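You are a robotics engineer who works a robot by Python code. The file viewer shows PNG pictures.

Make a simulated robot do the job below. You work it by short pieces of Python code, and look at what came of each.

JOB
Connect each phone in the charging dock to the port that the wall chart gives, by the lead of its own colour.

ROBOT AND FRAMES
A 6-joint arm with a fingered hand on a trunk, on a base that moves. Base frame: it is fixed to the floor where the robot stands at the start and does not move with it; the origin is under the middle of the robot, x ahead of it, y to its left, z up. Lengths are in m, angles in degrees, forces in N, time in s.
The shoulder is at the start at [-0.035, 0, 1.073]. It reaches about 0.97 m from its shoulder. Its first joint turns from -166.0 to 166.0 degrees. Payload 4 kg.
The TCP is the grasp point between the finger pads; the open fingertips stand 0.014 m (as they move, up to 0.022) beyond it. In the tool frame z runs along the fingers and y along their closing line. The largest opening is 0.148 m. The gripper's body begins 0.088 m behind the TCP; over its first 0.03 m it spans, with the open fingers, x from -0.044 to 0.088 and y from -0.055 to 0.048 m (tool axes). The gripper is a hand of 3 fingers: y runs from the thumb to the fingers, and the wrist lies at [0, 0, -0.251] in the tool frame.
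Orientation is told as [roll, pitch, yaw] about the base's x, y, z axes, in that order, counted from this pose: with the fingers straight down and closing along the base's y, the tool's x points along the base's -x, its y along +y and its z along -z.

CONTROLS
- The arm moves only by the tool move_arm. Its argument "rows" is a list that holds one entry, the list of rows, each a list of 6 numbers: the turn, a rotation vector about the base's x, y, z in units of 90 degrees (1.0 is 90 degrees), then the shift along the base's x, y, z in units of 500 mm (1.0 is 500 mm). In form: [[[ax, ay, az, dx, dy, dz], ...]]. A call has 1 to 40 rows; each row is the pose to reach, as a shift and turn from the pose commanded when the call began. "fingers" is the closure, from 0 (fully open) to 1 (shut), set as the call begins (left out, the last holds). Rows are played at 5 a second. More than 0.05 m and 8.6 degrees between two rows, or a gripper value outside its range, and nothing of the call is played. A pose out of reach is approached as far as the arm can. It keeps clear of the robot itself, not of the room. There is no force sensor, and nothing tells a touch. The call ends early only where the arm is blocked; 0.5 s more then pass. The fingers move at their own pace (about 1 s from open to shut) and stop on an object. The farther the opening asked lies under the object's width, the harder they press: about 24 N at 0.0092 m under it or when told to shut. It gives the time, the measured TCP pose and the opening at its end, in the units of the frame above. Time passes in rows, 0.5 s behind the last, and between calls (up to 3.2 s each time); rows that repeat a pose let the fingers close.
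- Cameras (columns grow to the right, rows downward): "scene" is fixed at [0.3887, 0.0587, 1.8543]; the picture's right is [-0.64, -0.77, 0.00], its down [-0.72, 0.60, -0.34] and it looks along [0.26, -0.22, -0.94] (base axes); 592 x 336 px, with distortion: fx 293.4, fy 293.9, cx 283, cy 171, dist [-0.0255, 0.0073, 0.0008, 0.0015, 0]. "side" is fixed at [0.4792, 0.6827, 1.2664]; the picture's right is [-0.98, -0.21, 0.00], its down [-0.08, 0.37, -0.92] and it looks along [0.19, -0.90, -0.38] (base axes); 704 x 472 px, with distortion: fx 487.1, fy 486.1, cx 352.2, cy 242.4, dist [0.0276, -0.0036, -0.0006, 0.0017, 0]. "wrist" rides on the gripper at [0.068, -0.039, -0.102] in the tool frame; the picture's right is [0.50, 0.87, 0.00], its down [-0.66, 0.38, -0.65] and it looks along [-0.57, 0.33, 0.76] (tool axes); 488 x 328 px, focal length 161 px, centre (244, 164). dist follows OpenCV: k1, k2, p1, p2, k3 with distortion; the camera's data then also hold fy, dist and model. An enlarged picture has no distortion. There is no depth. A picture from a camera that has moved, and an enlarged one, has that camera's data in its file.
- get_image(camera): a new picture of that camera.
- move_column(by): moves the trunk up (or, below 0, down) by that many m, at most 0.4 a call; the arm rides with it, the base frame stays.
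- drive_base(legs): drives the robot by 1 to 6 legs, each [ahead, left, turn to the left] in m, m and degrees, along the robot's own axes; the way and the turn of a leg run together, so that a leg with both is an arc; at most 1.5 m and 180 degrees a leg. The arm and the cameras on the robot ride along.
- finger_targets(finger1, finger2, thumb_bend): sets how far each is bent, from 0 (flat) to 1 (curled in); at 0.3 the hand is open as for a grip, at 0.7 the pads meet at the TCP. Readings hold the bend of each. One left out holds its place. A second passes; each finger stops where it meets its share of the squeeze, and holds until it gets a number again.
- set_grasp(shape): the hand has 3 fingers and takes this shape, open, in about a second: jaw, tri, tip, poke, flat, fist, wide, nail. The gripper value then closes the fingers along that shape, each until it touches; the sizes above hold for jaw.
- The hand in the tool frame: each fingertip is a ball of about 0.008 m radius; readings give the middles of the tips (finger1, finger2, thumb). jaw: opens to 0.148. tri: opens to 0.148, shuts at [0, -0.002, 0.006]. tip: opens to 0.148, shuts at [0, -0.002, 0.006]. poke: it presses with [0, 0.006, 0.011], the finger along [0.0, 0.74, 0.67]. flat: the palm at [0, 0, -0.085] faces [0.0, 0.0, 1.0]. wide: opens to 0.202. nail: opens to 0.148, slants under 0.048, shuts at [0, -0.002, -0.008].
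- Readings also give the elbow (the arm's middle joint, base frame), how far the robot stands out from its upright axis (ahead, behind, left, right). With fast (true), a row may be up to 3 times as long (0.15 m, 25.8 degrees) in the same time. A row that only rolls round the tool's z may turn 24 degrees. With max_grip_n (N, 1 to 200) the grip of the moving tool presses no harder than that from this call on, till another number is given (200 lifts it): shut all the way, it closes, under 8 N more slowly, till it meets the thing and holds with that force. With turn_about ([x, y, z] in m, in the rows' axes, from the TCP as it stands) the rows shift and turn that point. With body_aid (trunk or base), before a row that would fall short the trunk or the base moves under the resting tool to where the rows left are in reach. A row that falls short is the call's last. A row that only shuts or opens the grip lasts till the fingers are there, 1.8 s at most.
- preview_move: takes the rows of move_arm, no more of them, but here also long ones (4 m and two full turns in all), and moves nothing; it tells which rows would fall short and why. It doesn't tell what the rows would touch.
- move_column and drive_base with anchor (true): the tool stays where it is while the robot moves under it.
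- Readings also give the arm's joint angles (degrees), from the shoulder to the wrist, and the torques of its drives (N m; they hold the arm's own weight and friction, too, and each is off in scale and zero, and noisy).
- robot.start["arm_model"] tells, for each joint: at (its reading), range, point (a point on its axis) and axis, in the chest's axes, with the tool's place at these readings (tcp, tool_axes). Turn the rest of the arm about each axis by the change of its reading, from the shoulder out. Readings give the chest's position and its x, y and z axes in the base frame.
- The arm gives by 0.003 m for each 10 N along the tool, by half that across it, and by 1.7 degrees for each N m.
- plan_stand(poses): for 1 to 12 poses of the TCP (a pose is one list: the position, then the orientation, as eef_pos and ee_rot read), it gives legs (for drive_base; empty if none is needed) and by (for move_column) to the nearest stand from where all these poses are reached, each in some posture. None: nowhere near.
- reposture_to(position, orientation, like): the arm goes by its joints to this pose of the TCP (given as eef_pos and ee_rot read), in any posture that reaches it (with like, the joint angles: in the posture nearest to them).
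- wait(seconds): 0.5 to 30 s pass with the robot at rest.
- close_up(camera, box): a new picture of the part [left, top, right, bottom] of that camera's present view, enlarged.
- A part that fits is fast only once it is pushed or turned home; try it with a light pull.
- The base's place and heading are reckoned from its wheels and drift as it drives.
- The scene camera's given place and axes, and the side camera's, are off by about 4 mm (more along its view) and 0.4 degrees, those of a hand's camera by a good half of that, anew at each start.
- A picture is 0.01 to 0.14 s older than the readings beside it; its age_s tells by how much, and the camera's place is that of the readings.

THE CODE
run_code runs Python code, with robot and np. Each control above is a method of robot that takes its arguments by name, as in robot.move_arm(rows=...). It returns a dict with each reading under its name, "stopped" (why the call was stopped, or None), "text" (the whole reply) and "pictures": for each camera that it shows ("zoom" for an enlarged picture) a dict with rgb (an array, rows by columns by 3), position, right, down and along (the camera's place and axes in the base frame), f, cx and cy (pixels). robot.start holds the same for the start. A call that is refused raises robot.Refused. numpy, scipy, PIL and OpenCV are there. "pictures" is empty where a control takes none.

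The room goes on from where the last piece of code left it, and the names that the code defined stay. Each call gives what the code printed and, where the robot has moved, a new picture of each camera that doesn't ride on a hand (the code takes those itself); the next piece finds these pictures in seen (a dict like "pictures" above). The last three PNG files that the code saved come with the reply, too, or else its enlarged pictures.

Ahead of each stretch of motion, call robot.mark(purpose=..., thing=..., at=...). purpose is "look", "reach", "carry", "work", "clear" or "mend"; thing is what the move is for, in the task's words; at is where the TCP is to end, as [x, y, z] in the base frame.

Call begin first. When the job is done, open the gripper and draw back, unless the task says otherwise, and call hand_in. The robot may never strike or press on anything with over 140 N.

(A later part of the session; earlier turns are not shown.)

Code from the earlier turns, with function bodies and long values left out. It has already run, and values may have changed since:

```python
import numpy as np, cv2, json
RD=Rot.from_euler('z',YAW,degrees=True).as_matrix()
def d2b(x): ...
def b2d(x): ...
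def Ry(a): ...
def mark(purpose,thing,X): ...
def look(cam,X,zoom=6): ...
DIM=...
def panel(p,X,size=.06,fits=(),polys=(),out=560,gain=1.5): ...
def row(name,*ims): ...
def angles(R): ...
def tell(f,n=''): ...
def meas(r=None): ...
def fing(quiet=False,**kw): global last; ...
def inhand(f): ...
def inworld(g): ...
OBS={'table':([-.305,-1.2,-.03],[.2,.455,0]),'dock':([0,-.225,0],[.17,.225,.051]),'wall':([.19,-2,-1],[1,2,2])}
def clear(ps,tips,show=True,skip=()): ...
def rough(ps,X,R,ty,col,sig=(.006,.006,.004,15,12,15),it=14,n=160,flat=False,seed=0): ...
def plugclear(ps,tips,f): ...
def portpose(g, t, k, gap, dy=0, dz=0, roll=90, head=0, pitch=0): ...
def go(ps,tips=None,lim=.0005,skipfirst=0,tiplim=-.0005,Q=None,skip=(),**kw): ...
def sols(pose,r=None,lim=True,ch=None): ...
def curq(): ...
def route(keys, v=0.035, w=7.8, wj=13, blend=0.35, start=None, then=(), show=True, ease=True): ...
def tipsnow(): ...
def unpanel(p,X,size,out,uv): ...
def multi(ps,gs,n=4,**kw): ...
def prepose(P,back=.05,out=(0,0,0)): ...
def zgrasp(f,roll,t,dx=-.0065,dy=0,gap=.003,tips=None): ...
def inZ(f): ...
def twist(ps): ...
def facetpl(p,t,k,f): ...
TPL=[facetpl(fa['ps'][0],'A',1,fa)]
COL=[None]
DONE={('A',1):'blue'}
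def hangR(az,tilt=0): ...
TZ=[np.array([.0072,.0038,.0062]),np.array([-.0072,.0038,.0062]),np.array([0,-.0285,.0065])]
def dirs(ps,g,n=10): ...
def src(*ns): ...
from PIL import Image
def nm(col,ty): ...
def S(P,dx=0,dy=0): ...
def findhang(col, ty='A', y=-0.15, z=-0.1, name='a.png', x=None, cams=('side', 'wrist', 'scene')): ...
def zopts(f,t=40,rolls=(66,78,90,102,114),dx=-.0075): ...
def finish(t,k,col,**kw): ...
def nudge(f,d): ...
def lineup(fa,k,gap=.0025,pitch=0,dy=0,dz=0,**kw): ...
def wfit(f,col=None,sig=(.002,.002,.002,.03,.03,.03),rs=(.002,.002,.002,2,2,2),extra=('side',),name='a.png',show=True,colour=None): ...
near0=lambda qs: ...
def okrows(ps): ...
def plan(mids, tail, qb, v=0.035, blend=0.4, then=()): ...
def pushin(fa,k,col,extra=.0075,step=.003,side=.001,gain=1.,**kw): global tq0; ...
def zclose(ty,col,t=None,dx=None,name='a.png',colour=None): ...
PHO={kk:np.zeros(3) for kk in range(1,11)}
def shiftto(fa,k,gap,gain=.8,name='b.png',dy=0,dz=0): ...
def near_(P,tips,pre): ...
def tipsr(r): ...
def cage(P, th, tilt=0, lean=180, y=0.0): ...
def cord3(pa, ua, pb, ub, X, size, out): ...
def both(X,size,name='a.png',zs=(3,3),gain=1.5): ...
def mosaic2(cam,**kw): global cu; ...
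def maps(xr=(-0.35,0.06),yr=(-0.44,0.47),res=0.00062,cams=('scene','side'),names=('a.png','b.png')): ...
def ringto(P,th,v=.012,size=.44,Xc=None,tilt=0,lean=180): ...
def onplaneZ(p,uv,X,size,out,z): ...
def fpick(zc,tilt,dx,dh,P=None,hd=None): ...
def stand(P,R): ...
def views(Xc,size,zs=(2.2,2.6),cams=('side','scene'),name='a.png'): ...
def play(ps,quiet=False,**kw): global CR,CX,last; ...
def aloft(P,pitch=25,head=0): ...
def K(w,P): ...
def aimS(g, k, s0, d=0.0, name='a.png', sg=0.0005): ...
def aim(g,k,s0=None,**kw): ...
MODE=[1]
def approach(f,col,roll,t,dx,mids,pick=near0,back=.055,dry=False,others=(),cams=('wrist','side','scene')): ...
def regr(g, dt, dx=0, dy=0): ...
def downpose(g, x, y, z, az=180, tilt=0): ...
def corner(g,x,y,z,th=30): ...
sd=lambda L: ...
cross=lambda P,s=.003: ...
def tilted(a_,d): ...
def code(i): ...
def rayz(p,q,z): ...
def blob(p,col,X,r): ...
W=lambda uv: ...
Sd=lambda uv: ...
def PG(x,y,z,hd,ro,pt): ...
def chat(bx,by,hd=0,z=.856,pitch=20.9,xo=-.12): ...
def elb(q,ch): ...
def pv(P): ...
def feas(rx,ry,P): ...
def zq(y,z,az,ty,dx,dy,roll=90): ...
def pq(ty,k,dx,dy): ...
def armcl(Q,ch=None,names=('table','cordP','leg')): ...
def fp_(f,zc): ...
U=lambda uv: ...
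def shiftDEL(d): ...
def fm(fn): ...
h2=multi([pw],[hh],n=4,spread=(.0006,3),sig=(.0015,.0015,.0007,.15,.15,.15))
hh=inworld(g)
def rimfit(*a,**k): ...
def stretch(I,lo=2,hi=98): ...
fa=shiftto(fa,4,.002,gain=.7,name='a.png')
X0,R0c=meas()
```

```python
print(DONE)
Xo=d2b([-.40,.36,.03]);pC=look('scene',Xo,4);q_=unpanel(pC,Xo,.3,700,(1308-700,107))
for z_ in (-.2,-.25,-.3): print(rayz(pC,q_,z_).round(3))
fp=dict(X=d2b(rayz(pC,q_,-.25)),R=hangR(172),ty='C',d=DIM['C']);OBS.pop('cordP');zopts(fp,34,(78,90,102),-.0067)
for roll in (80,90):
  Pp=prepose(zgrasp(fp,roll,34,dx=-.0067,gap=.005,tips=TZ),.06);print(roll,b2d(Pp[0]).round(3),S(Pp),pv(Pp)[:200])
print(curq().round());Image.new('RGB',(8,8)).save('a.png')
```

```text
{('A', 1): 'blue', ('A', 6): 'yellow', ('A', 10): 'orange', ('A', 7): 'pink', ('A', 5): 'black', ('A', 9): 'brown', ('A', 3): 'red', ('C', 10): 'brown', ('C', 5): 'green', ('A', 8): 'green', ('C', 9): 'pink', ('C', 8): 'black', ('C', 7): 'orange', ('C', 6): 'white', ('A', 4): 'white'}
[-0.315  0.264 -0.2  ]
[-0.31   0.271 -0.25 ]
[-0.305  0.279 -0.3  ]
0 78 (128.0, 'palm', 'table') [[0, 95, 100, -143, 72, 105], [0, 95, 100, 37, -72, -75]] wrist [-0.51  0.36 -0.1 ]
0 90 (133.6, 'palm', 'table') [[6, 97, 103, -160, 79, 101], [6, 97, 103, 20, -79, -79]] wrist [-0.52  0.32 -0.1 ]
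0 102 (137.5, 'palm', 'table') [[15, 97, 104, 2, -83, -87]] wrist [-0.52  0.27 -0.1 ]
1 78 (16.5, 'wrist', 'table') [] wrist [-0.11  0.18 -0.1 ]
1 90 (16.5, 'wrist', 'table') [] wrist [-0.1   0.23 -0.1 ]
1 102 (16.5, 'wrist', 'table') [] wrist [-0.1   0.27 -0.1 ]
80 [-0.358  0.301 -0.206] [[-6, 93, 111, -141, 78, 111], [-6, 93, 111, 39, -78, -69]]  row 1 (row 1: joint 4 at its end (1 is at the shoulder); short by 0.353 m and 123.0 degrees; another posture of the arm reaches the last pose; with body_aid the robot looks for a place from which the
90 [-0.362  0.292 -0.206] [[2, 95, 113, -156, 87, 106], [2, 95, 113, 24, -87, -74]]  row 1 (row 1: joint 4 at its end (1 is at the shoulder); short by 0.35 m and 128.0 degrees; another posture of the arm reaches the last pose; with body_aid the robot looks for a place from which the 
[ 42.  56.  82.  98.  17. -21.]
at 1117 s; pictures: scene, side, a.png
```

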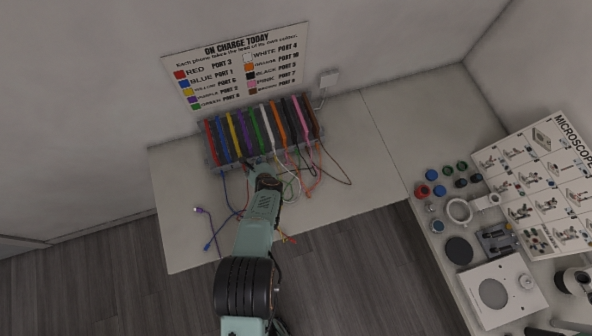

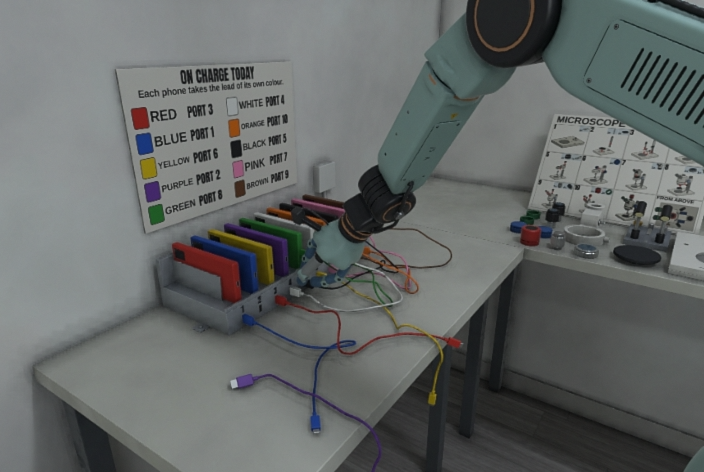

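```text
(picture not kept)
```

```python
OBS['cordP']=([-.34,.258,-.19],[-.30,.29,.012])
mids=[(0,(-.09,.065,.115)),(.25,(-.30,.22,.115)),(.52,(-.40,.275,.0)),(.8,(-.41,.29,-.11))]
Pp=prepose(zgrasp(fp,90,34,dx=-.0067,gap=.005,tips=TZ),.075);ps,Q=plan(mids,[Pp],near0(sols(Pp)),v=.04);b_=clear(ps[2:],TZ);print(armcl(Q));assert min(v[0] for v in b_.values())>.003
approach(fp,'purple',90,34,-.0067,mids,back=.075)
Xh=findhang('purple','C',y=.275,z=-.24,x=-.31,name='b.png',cams=('wrist','scene'))
row('a.png',panel(look('wrist',fp['X'],2),fp['X'],.16,out=600,gain=1.6))
```

```text
rows 29 variant 0 7.8 from [ 98.  17. -21.] to [ 25. -88. -73.] twist (174, 188) q3 139.0
cordP:20.3 f2L1@26 | cordP:18.3 f2L2@26
{'table': (np.float64(0.151), 28), 'cordP': (np.float64(0.127), 28), 'leg': (np.float64(0.26), 28)}
rows 29 variant 0 7.8 from [ 98.  17. -21.] to [ 25. -88. -73.] twist (174, 188) q3 139.0
plug (np.float64(0.0467), 'nail2', 28) []
plC5:17.1 f1L1@0 | plC5:17.6 f1L2@0 | coC5:9.1 f1L1@0 | coC5:9.9 f1L2@0 | plA4:28.6 nail2@0 | coA4:26.6 nail2@0 | cordP:20.3 f2L1@28 | cordP:18.3 f2L2@28
t 1124.1  D [-374.6  293.7 -197.9] read-cmd [1.1 1.9 0.8] bend [0.7, 0.7, 0.59] tips [[8.1, 3.6, 6.1], [-7.5, 3.7, 5.5], [0.0, -28.2, 5.9]] F [ 23.2  -3.7 -19.9]
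at [-311.  271. -245.] score 0.0065 2
at 1124 s; pictures: scene, side, b.png, a.png
```

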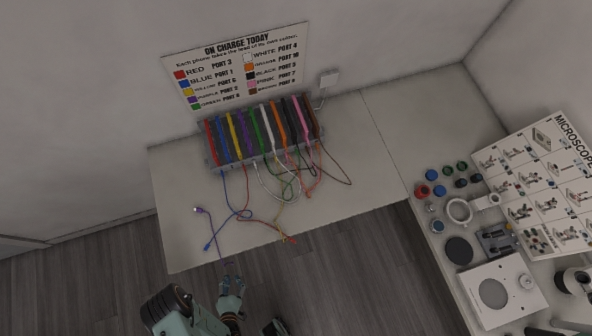

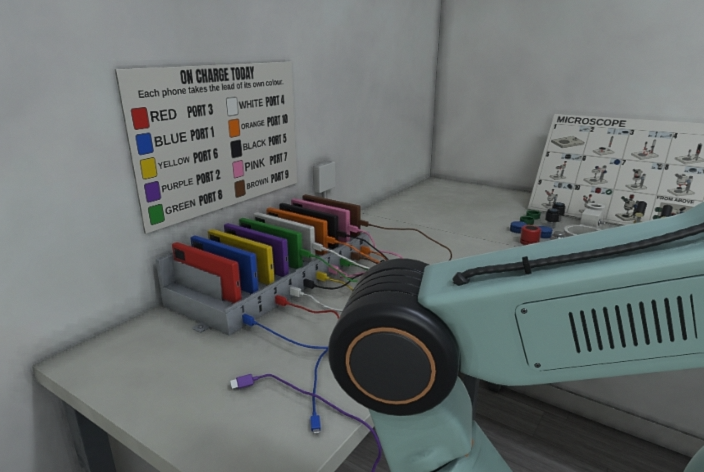

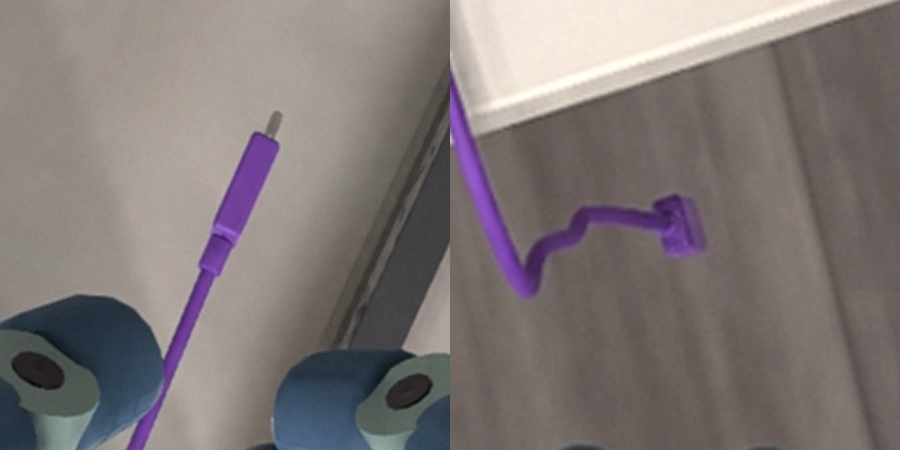

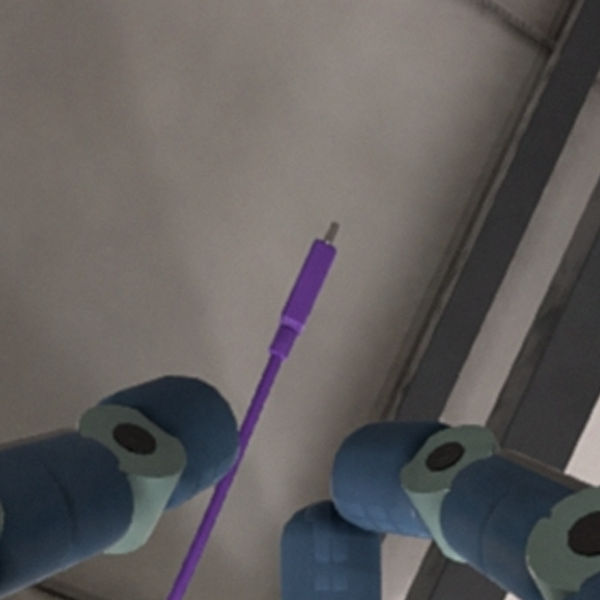

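```python
COL[0]='purple';pw,pC=look('wrist',Xh,4.3),look('scene',Xh,6)
c0=rough([pw,pC],Xh,hangR(172),'C','purple',(.003,.003,.003,8,8,10),it=10,n=120)
f=multi([pw,pC],[c0,dict(fp,X=Xh)],n=5,spread=(.0008,4),off=.001);tell(f);print((f['O'][1:]@RD*1e3).round(1).tolist(),(RD.T@f['R']).T[:2].round(2).tolist());inZ(f)
row('a.png',*[panel(p,f['X'],.05,[dict(f,X=f['X']+o)],out=500,gain=1.6) for p,o in zip((pw,pC),f['O'])]);zopts(f,34,(89,),-.0067)
```

```text
code723:2: UserWarning: Gimbal lock detected. Setting third angle to zero since it is not possible to uniquely determine all angles.
  c0=rough([pw,pC],Xh,hangR(172),'C','purple',(.003,.003,.003,8,8,10),it=10,n=120)
 pos mm [-310.5  271.7 -252.9] head,pitch,roll [ 22.3 -89.7 -68.8] sd [0.4  0.92 0.04 0.49 0.17 2.08] inl 0.94/93
[[-0.1, -0.4, -0.1]] [[0.0, 0.0, -1.0], [-1.0, -0.02, -0.0]]
balls f1,f2,th in plug [[-45.1, 62.3, 26.6], [-58.4, 54.1, 25.4], [-52.2, 63.3, -5.5]] wrist dir [-0.56  0.81  0.14]
0 89 (0.3, 'f2L0', 'cordP') [[12, 98, 103, 8, -83, -84]] wrist [-0.52  0.29 -0.1 ]
1 89 (10.1, 'f2L0', 'cordP') [] wrist [-0.1   0.26 -0.1 ]
at 1124 s; pictures: a.png
```

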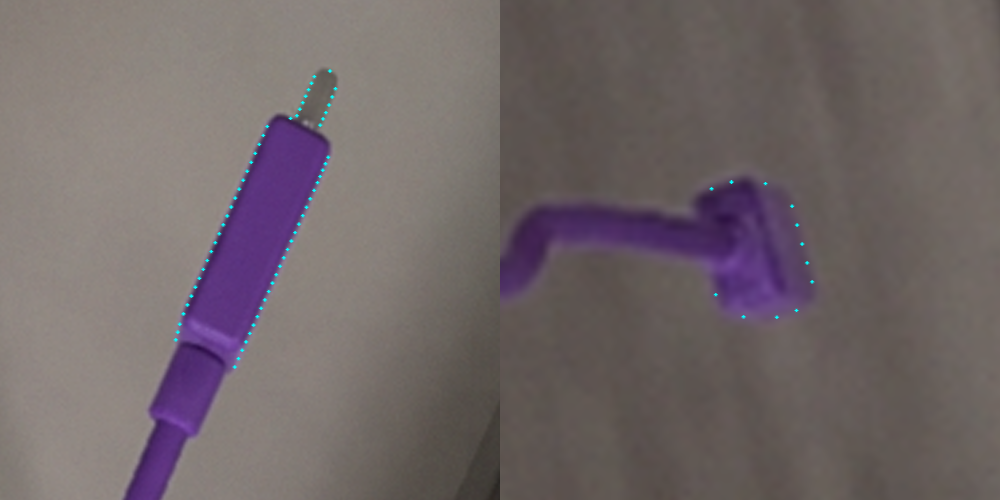

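```python
OBS['cordP']=([-.34,.258,-.13],[-.30,.29,.012])
G=zgrasp(f,89,34,dx=-.0066,dy=0,gap=.004,tips=TZ);ps,Q=route([prepose(G,.035),prepose(G,.018),G],v=.014,blend=.2,show=False);c_=plugclear(ps,tipsnow(),f);print(c_);assert c_[0]>.001;go(ps,Q=Q,quiet=True)
f=wfit(f,'purple',extra=('scene',))
```

```text
(np.float64(0.0039), 'f1L2', 7)

 pos mm [-311.   273.3 -252.4] head,pitch,roll [ -76.4  -89.9 -166.6] sd [0.2  0.91 0.2  0.52 0.29 1.26] inl 0.83/86
  moved [-0.5  0.4  1.6]
balls f1,f2,th in plug [[0.5, 4.1, 13.5], [-12.8, -4.1, 13.5], [-6.4, 0.1, -18.4]] wrist dir [-0.56  0.83  0.01]
at 1126 s; pictures: scene, side, a.png
```

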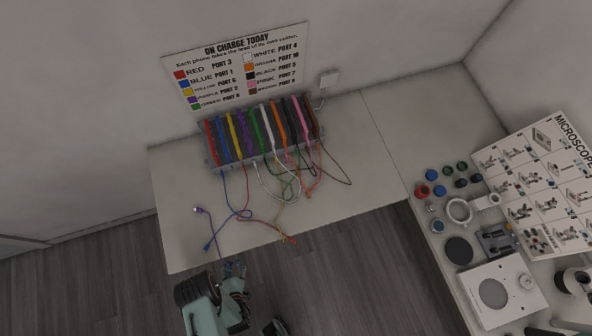

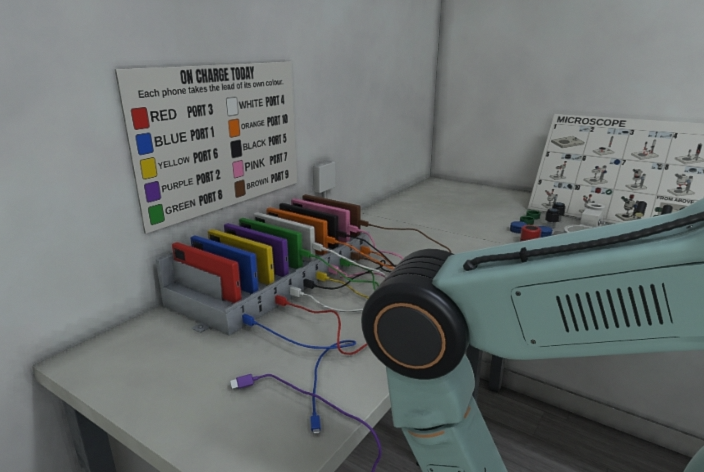

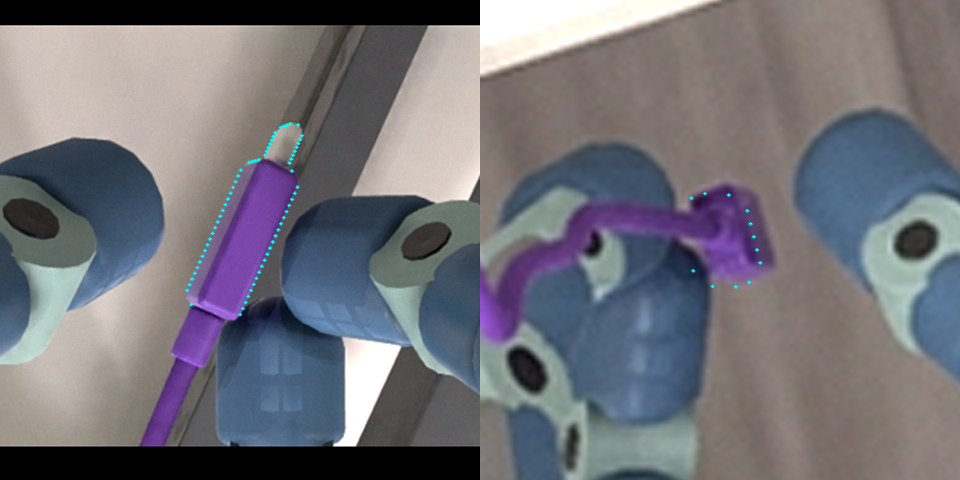

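```python
h=zclose('C','purple',t=34,colour=True);g=inhand(h);tn=tipsnow()
for gap in (.008,-.0064): P=portpose(g,'C',4,gap,pitch=-2);print(gap,S(P),end=' ');clear([P],tn)
print(PHO[4]@RD,curq().round())
```

```text
t 1127.3  D [-315.8  283.2 -242.8] read-cmd [ 0.3  0.5 -0.3] bend [0.68, 0.69, 0.7] tips [[7.2, 8.0, 6.4], [-7.4, 7.5, 6.5], [-0.3, -9.3, 7.2]] F [ 20.4  -0.5 -18.5]
inl 0.51/49
balls f1,f2,th in plug [[-0.6, 4.6, 7.9], [-12.2, -4.2, 8.4], [-7.1, -1.1, -8.8]] wrist dir [-0.6   0.8   0.01]
0.008 [[41, 54, 76, 51, 18, 23], [41, 54, 76, -129, -18, -157]] ph4:11.2 f1L1@0 | ph4:11.7 f1L2@0 | plC5:22.8 f1L1@0 | plC5:21.4 f1L2@0 | coC5:13.5 f2L1@0 | coC5:14.0 f2L2@0
-0.0064 [[40, 56, 72, 46, 19, 29], [40, 56, 72, -134, -19, -151]] dock:22.6 nail3@0 | ph4:-1.5 f1L1@0 | ph4:-1.0 f1L2@0 | plC5:21.2 f2L1@0 | plC5:20.2 f2L2@0 | coC5:12.8 f2L1@0 | coC5:14.0 f2L2@0
[0.0003 0.0003 0.    ] [ 12.  98. 103.   8. -83. -84.]
at 1127 s; pictures: scene, side, a.png
```

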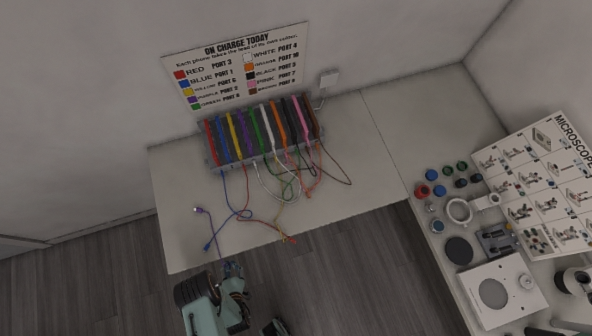

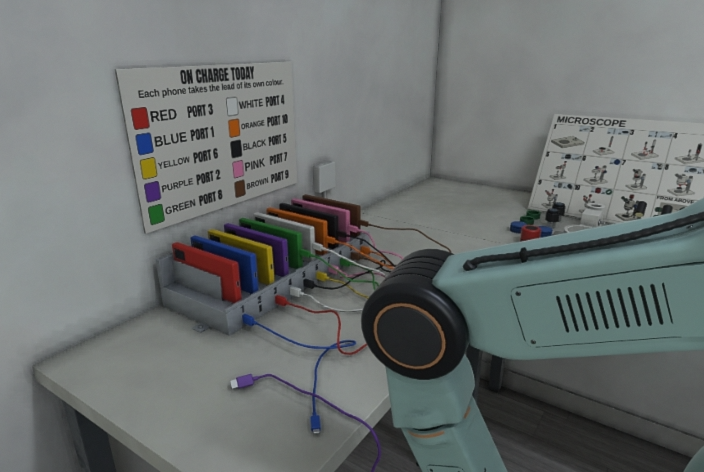

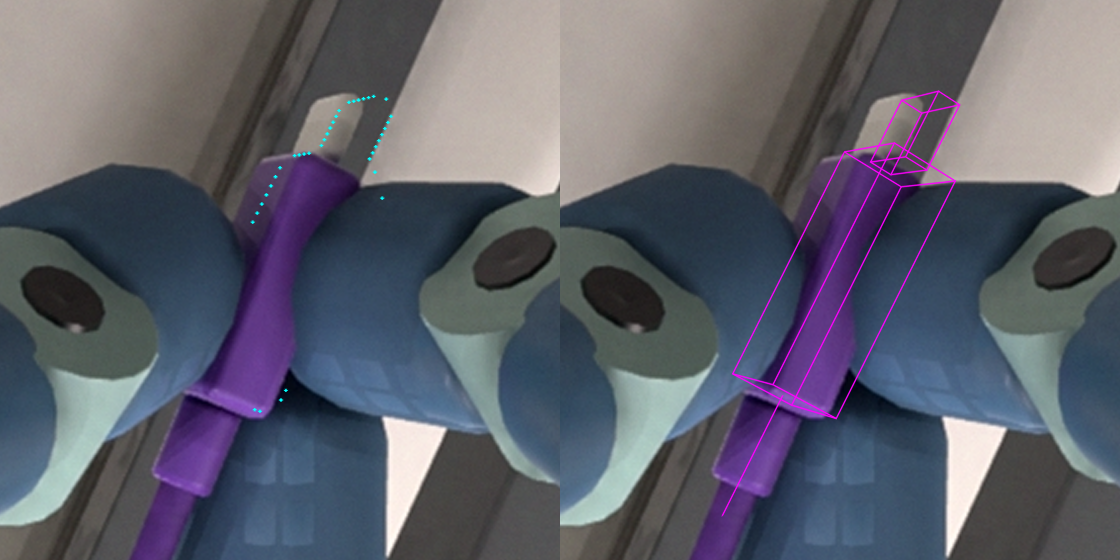

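```python
pw=look('wrist',h['X'],4.6);h0=dict(h,X=h['X']-pw['right']*.0015)
h=multi([pw],[h0,dict(h0,R=h0['R']@Ry(4)),dict(h0,R=h0['R']@Ry(-4)),rough([pw],h0['X'],h0['R'],'C','purple',(.001,.001,.001,4,4,4))],n=3,spread=(.0005,3),sig=(.0015,.0015,.0007,.15,.15,.15));print(h['inl']);inZ(h);g=inhand(h)
row('b.png',panel(pw,h['X'],.05,[h],out=450,gain=1.7))
OBS.pop('cordP');qa=curq()
keys=[K([8,-84,-82],(-.36,.283,-.225)),K([5,-60,-60],(-.395,.28,-.05)),K([0,-8,0],(-.37,.28,.11)),K([0,35,55],(-.35,.28,.28)),K([0,64,80],(-.335,.275,.46)),K([2,64,78],(-.36,.15,.455))]
ps,Q=route(keys,v=.033,blend=.45);print(twist(ps),Q.min(0).round(),Q.max(0).round(),okrows(ps),armcl(Q,names=('table',)));b_=clear(ps,tipsnow());dirs(ps,g,8)
assert okrows(ps) and len(ps)<=40 and min(v[0] for v in b_.values())>.008 and h['inl']>.65
mark('carry',nm('purple','C'),portpose(g,'C',4,.008)[0]);go(ps,Q=Q)
hh=inworld(g);pw=look('wrist',hh['X'],4.6);h2=multi([pw],[hh],n=4,spread=(.0006,3),sig=(.0015,.0015,.0007,.15,.15,.15));inZ(h2)
row('a.png',panel(pw,h2['X'],.05,[h2],out=450,gain=1.3))
```

```text
0.8571428571428571
balls f1,f2,th in plug [[-0.1, 4.0, 9.3], [-11.6, -4.9, 9.0], [-5.3, -1.8, -7.8]] wrist dir [-0.6   0.8  -0.04]
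rows 34 keys [[8, -83, -84], [8, -84, -82], [5, -60, -60], [0, -8, 0], [0, 35, 55], [0, 64, 80], [2, 64, 78]] later []
(182, 197) [ 12. -12. 105.  -0. -83. -84.] [ 39.  97. 147.   8.  64.  79.] True {'table': (np.float64(0.11), 0)}

[[[0, 0, -10], [-10, 0, 0]], [[-2, 1, -10], [-10, 2, 2]], [[-3, 4, -9], [-8, 4, 4]], [[-1, 7, -7], [-6, 6, 6]], [[2, 8, -6], [-2, 6, 8]], [[6, 7, -5], [1, 5, 9]], [[8, 4, -4], [3, 3, 9]], [[9, 2, -4], [4, 1, 9]], [[9, -1, -4], [4, 0, 9]]]

Traceback (most recent call last):
  File "code726", line 8, in <module>
    mark('carry',nm('purple','C'),portpose(g,'C',4,.008)[0]);go(ps,Q=Q)
                                                             ~~^^^^^^^^
  File "code136", line 32, in go
    if bad or max(E)>.5 or (Q<lo_).any() or (Q>hi_).any() or np.abs(np.diff(np.vstack([qnow(),Q]),axis=0)).max()>26: raise RuntimeError(f'not played {bad} {Q.min(0).round()} {Q.max(0).round()}')
                                                                                                                     ^^^^^^^^^^^^^^^^^^^^^^^^^^^^^^^^^^^^^^^^^^^^^^^^^^^^^^^^^^^^^^^^^^^^^^^^^^^^^
RuntimeError: not played [] [ 12. -12. 105.  -0. -83. -84.] [ 39.  97. 147.   8.  64.  79.]
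at 1127 s; pictures: scene, side, b.png
```

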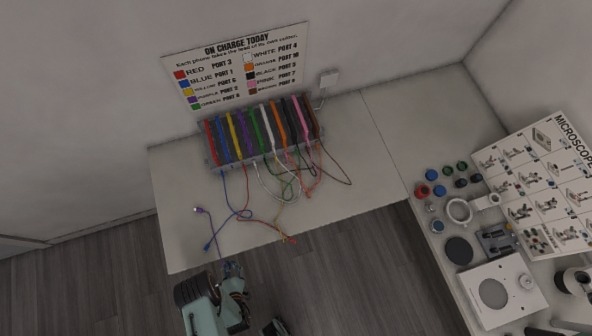

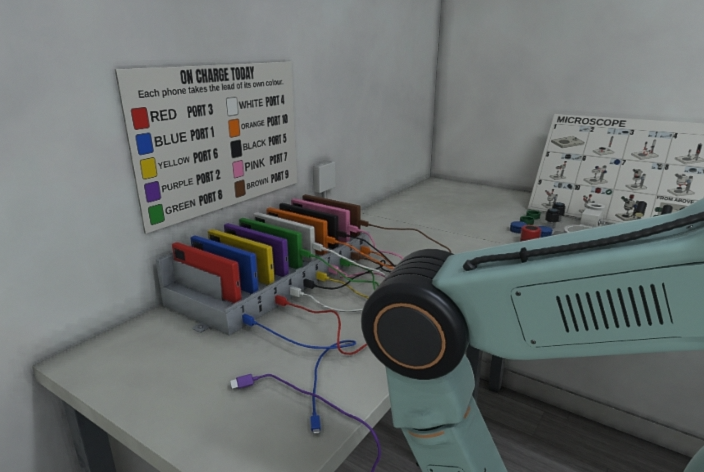

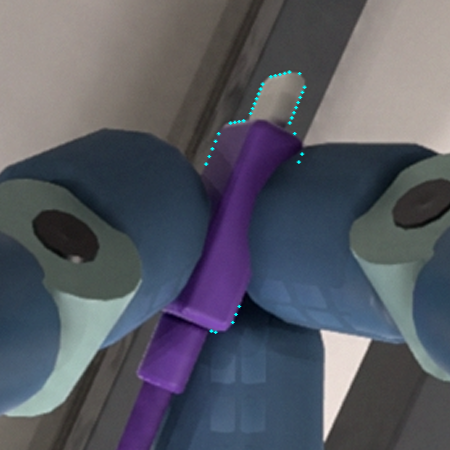

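```python
mark('mend',nm('purple','C'),meas()[0]);fing(thumb_bend=.62,quiet=True)
f=wfit(f,'purple',extra=('scene',))
```

```text
pos mm [-312.3  271.6 -252.7] head,pitch,roll [-154.9  -89.6  113.3] sd [0.16 0.87 0.15 0.54 0.26 1.24] inl 0.78/74
  moved [ 0.2  1.3 -1.8]
balls f1,f2,th in plug [[-1.7, 2.7, 14.4], [-13.6, -7.0, 14.8], [-6.5, -0.5, -12.8]] wrist dir [-0.55  0.83  0.03]
at 1129 s; pictures: scene, side, a.png
```

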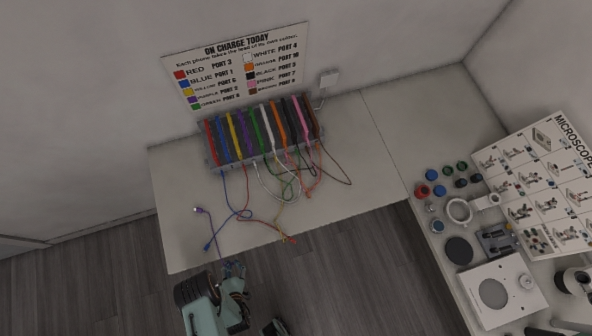

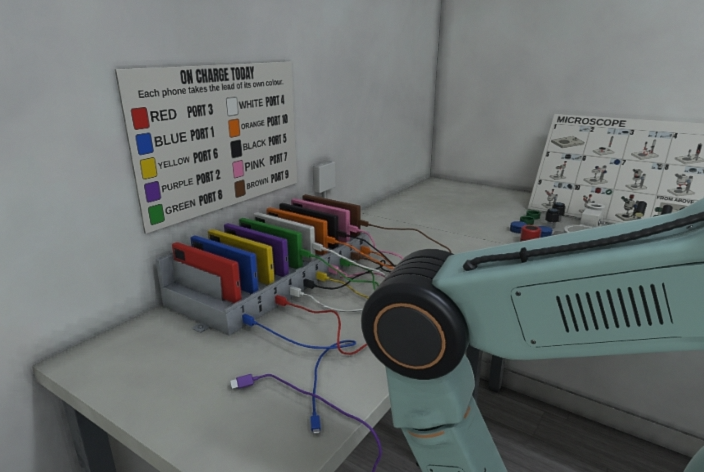

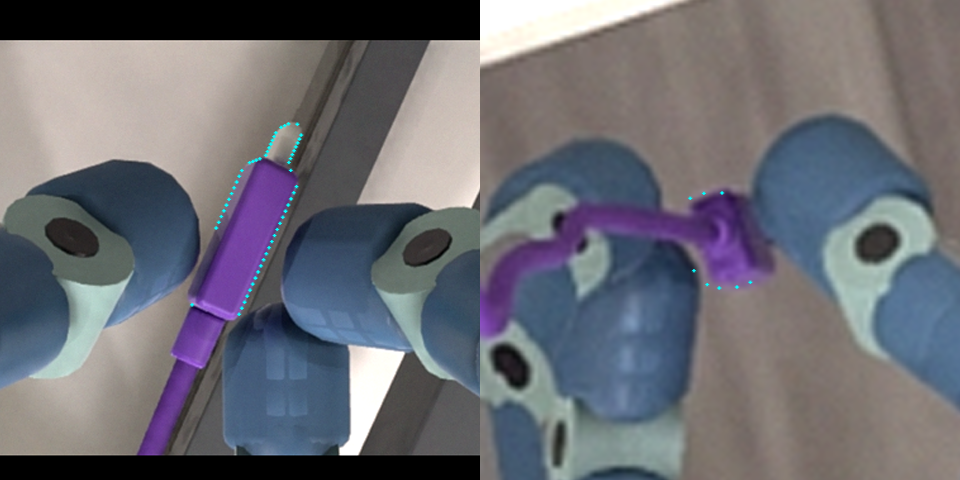

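```python
f=wfit(f,'purple',extra=(),show=False);X0,R0c=meas();B=np.array([f['R'].T@(X0+R0c@np.array(t_)-f['X']) for t_ in tipsnow()]);m_=((B[0]+B[1])/2+B[2])/2;print(m_*1e3)
d_=np.clip(np.array([-.0070,.0008,0])-m_*[1,1,0],-.0025,.0025);d_[1]=np.clip(d_[1],.0014,.0023);print(d_)
nudge(f,d_);h=zclose('C','purple',t=34,colour=True)
```

```text
pos mm [-314.9  271.  -252.1] head,pitch,roll [ -27.7  -89.6 -120.5] sd [0.3  1.3  0.21 0.64 0.23 1.29] inl 0.86/72
  moved [-0.5  2.6 -0.5]
balls f1,f2,th in plug [[-1.2, -0.3, 14.9], [-12.9, -10.0, 15.0], [-5.9, -3.0, -12.4]] wrist dir [-0.56  0.83  0.05]
[-6.4663 -4.0619  1.2645]
[-0.0005  0.0023  0.    ]
t 1130.4  D [-318.1  283.1 -242.3] read-cmd [0.3 0.1 0.1] bend [0.68, 0.68, 0.7] tips [[6.2, 7.0, 7.0], [-7.8, 7.5, 6.2], [0.0, -8.9, 7.3]] F [ 21.1  -0.5 -19. ]
inl 0.78/46
balls f1,f2,th in plug [[-2.6, 4.9, 9.1], [-14.6, -2.4, 9.0], [-6.7, 1.2, -7.1]] wrist dir [-0.57  0.82 -0.02]
at 1130 s; pictures: scene, side, a.png
```

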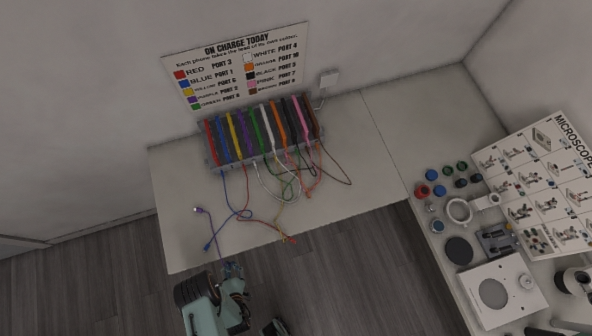

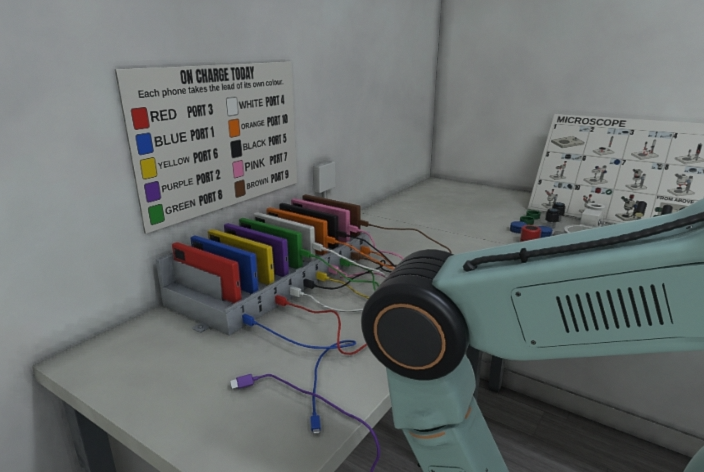

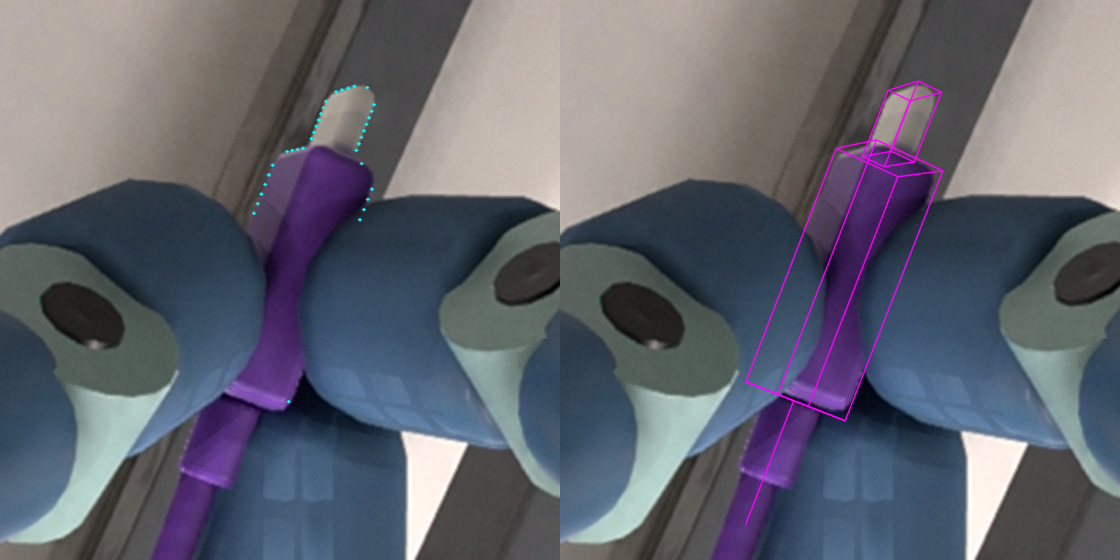

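```python
g=inhand(h);qa=curq()
keys=[K([8,-84,-82],(-.36,.283,-.225)),K([5,-52,-58],(-.39,.28,-.055)),K([0,0,0],(-.36,.28,.11)),K([0,38,55],(-.35,.28,.28)),K([0,64,80],(-.335,.275,.46)),K([2,64,78],(-.36,.15,.455))]
ps,Q=route(keys,v=.033,blend=.45);print(twist(ps),Q.min(0).round(),Q.max(0).round(),okrows(ps),armcl(Q,names=('table',)));b_=clear(ps,tipsnow())
assert okrows(ps) and len(ps)<=40 and min(v[0] for v in b_.values())>.008
mark('carry',nm('purple','C'),portpose(g,'C',4,.008)[0]);go(ps,Q=Q)
hh=inworld(g);pw=look('wrist',hh['X'],4.6);h2=multi([pw],[hh],n=4,spread=(.0006,3),sig=(.0015,.0015,.0007,.15,.15,.15));inZ(h2)
row('a.png',panel(pw,h2['X'],.05,[h2],out=450,gain=1.3))
```

```text
rows 36 keys [[8, -83, -84], [8, -84, -82], [5, -52, -58], [-32, 1, 34], [0, 38, 55], [0, 64, 80], [2, 64, 78]] later []
(182, 201) [ 12. -12. 105. -29. -83. -84.] [ 39.  97. 144.   8.  64.  79.] True {'table': (np.float64(0.111), 0)}


t 1138.3  D [-360.  150.  455.] read-cmd [0.2 1.4 2.1] bend [0.69, 0.69, 0.7] tips [[7.3, 5.9, 7.6], [-8.4, 6.3, 6.6], [-0.4, -10.6, 7.5]] F [-6.9  4.  13.7]
balls f1,f2,th in plug [[-1.7, 5.5, 8.9], [-15.6, -2.0, 8.6], [-7.8, 2.2, -8.0]] wrist dir [-0.53  0.85  0.02]
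at 1138 s; pictures: scene, side, a.png
```

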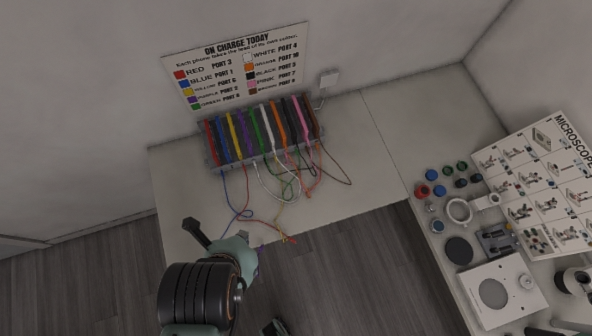

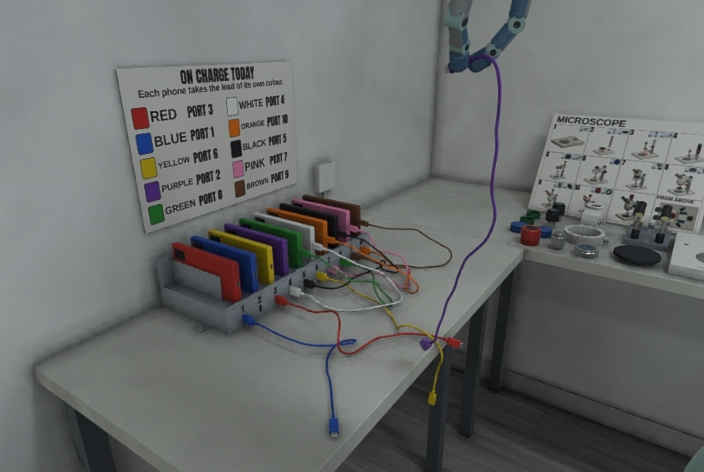

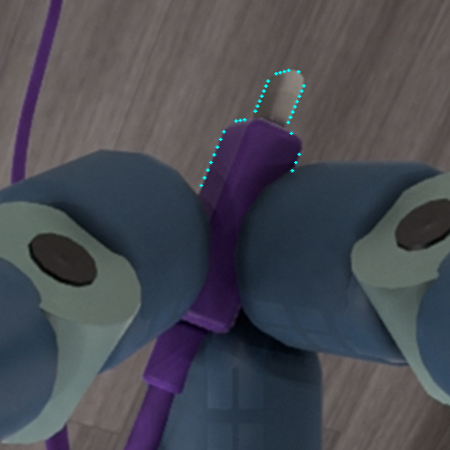

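```python
X=d2b([-.385,.15,.04]);pw,pS=look('wrist',X,3),look('side',X,3)
row('a.png',panel(pw,X,.3,out=700,gain=1.6),panel(pS,X,.3,out=700,gain=1.5));print((pw['right']@RD).round(2),(pw['down']@RD).round(2),angles(inworld(g)['R']).round())
```

```text
[ 0.39 -0.9   0.2 ] [-0.83 -0.25  0.5 ] [ -5. -20.  85.]
at 1142 s; pictures: a.png
```

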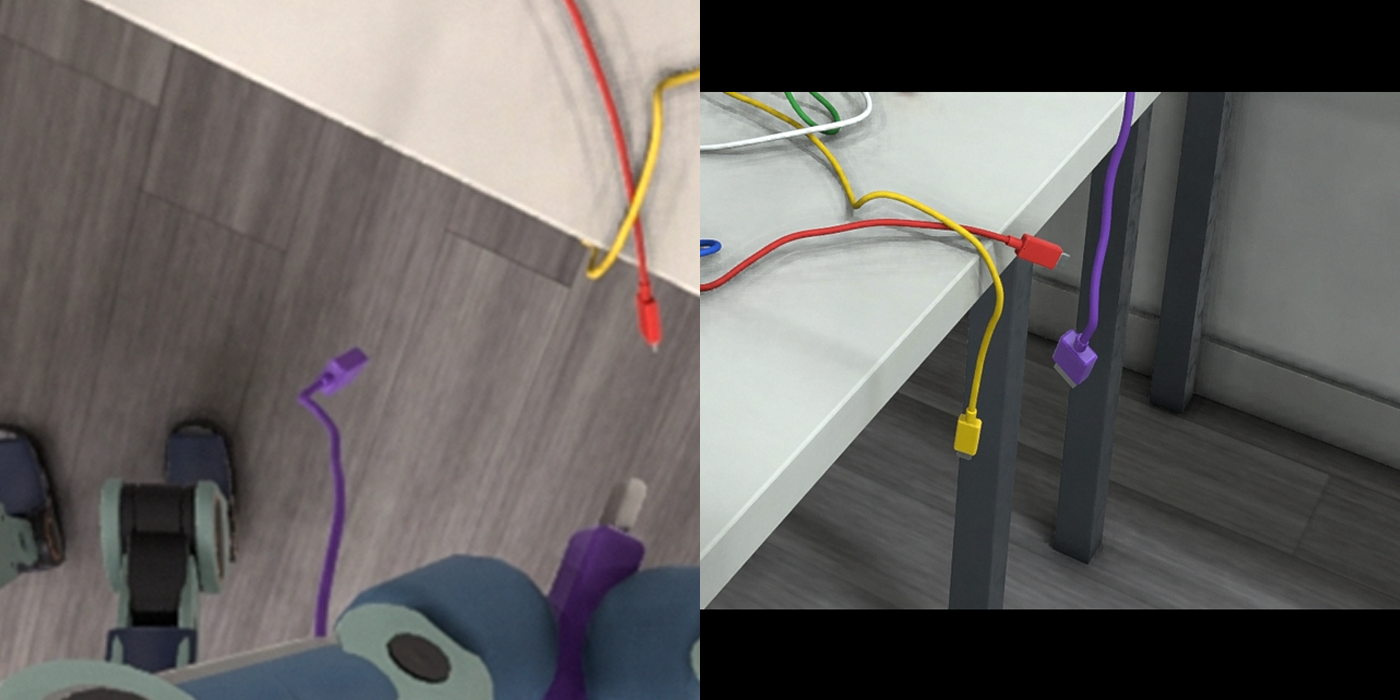

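```python
g=inhand(h2);COL[0]='purple';MODE[0]=1
Pin=portpose(g,'C',4,.007,dz=.001,pitch=-1);qb=near0(sols(Pin))
ps,Q=plan([(.1,(-.36,.13,.33)),(.4,(-.295,.125,.235)),(.8,(-.16,.095,.16))],[(Pin[0]+RD@np.array([-.025,0,.008]),Pin[1]),Pin],qb)
go(ps,Q=Q,lim=.003,tiplim=.003)
fa=aimS(inworld(g),4,np.zeros(3))
```

```text
rows 18 variant 0 7.8 from [ 2. 64. 78.] to [36. 24. 45.] twist (18, 47) q3 111.0
ph4:13.0 f1L1@17 | ph4:13.5 f1L2@17 | plC5:19.2 f1L1@17 | plC5:18.9 f1L2@17 | coC5:13.9 f2L1@17 | coC5:14.4 f2L2@17
t 1146.5  D [-30.5  60.3  94.4] read-cmd [0.6 1.9 0.8] bend [0.69, 0.69, 0.7] tips [[7.4, 6.1, 6.6], [-8.4, 6.3, 6.6], [-0.4, -10.6, 7.5]] F [-2.1  1.9  0.3]
  rim [-0.8  0.5 -0.3] 0.24 72 hole [2.4 1.5 0.1] 0.27 inl 0.76
 pos mm [-19.6  63.6  85.9] head,pitch,roll [ 0.1 -2.  90.2] sd [0.18 0.48 0.13 0.72 0.55 2.1 ] inl 0.76/45
tip-port [-7.71  0.56  0.7 ]
balls f1,f2,th in plug [[-2.3, 6.1, 9.2], [-15.6, -2.5, 8.6], [-7.8, 1.7, -7.9]] wrist dir [-0.54  0.84  0.01]
at 1148 s; pictures: scene, side, a.png
```

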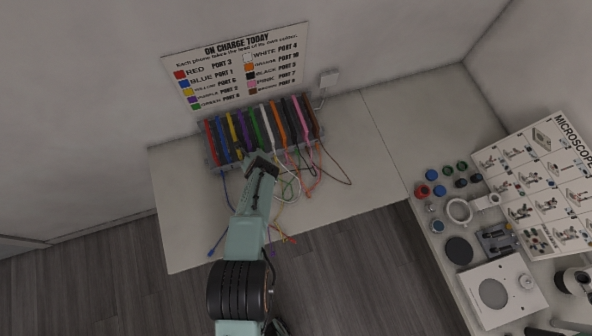

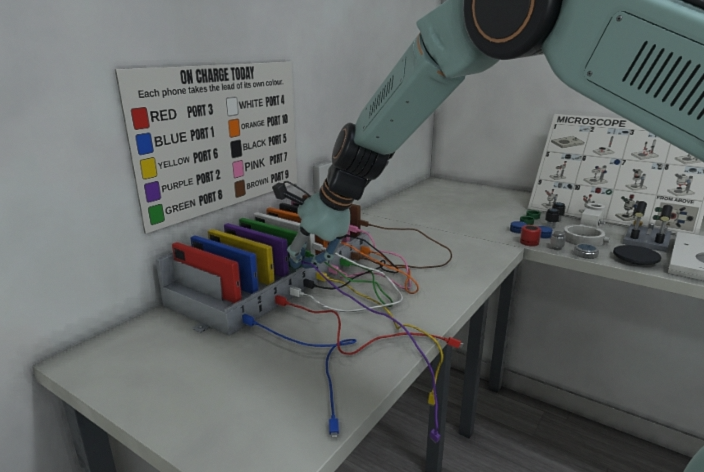

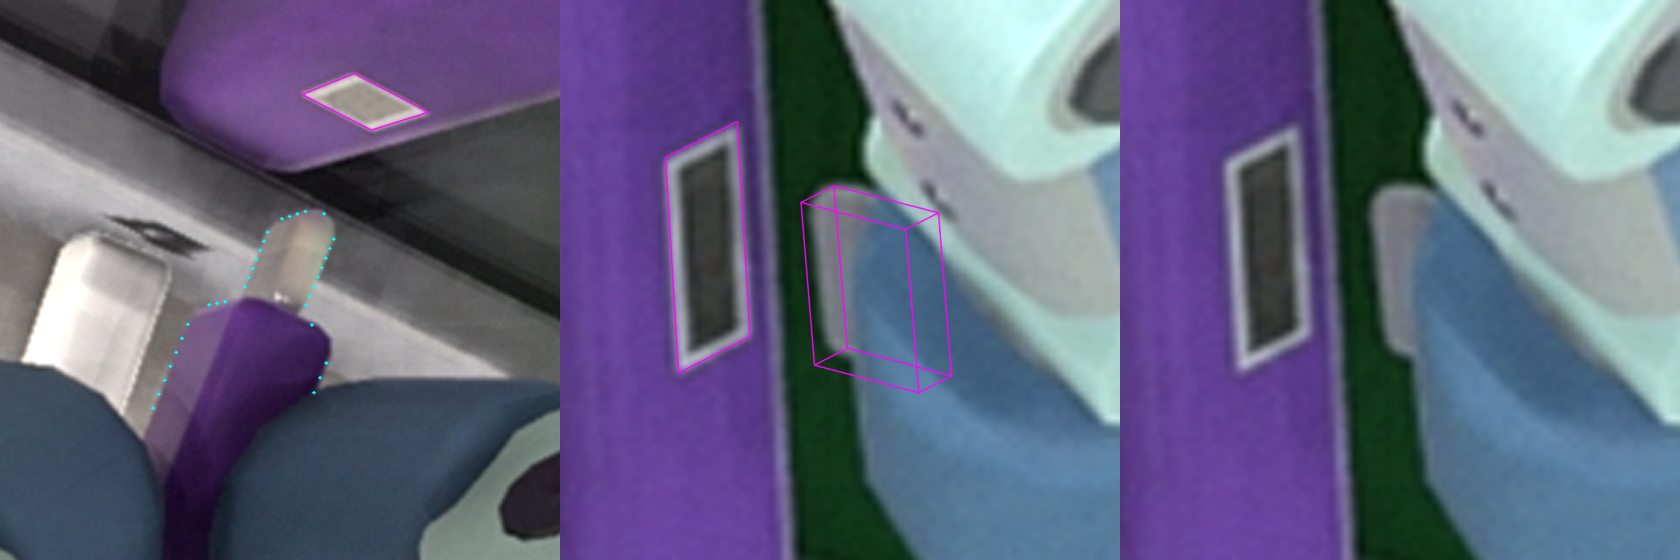

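```python
fa=aimS(inworld(fa['g']),4,fa['sh']['wrist'],-.00045,name='b.png');fa=lineup(fa,4,gap=.0028)
```

```text
rim [-0.7  0.2 -0.2] 0.24 72 hole [-1.  -2.1  0.2] 0.24 inl 0.76
 pos mm [-19.6  63.5  86.5] head,pitch,roll [ 0.  -2.3 89.7] sd [0.13 0.47 0.12 0.65 0.41 1.5 ] inl 0.76/46
tip-port [-7.71  0.42  1.21]
balls f1,f2,th in plug [[-2.3, 5.4, 9.3], [-15.5, -3.2, 8.7], [-7.8, 1.2, -7.8]] wrist dir [-0.55  0.84  0.02]
dock:29.3 nail3@1 | ph4:10.4 f1L1@1 | ph4:10.9 f1L2@1 | plC5:18.1 f1L1@1 | plC5:17.8 f1L2@1 | coC5:13.0 f2L1@1 | coC5:13.8 f2L2@1
  rim [-0.4 -0.5  0. ] 0.23 68 hole [-0.2  1.9 -0.5] 0.25 inl 0.76
 pos mm [-14.5  62.4  85.3] head,pitch,roll [-0.6 -1.7 90.4] sd [0.13 0.47 0.13 0.74 0.43 1.6 ] inl 0.76/46
tip-port [-2.66 -0.79  0.22]
balls f1,f2,th in plug [[-2.1, 4.9, 9.4], [-15.1, -4.1, 9.0], [-7.7, 0.4, -7.6]] wrist dir [-0.57  0.82  0.02]
at 1149 s; pictures: scene, side, b.png, a.png
```

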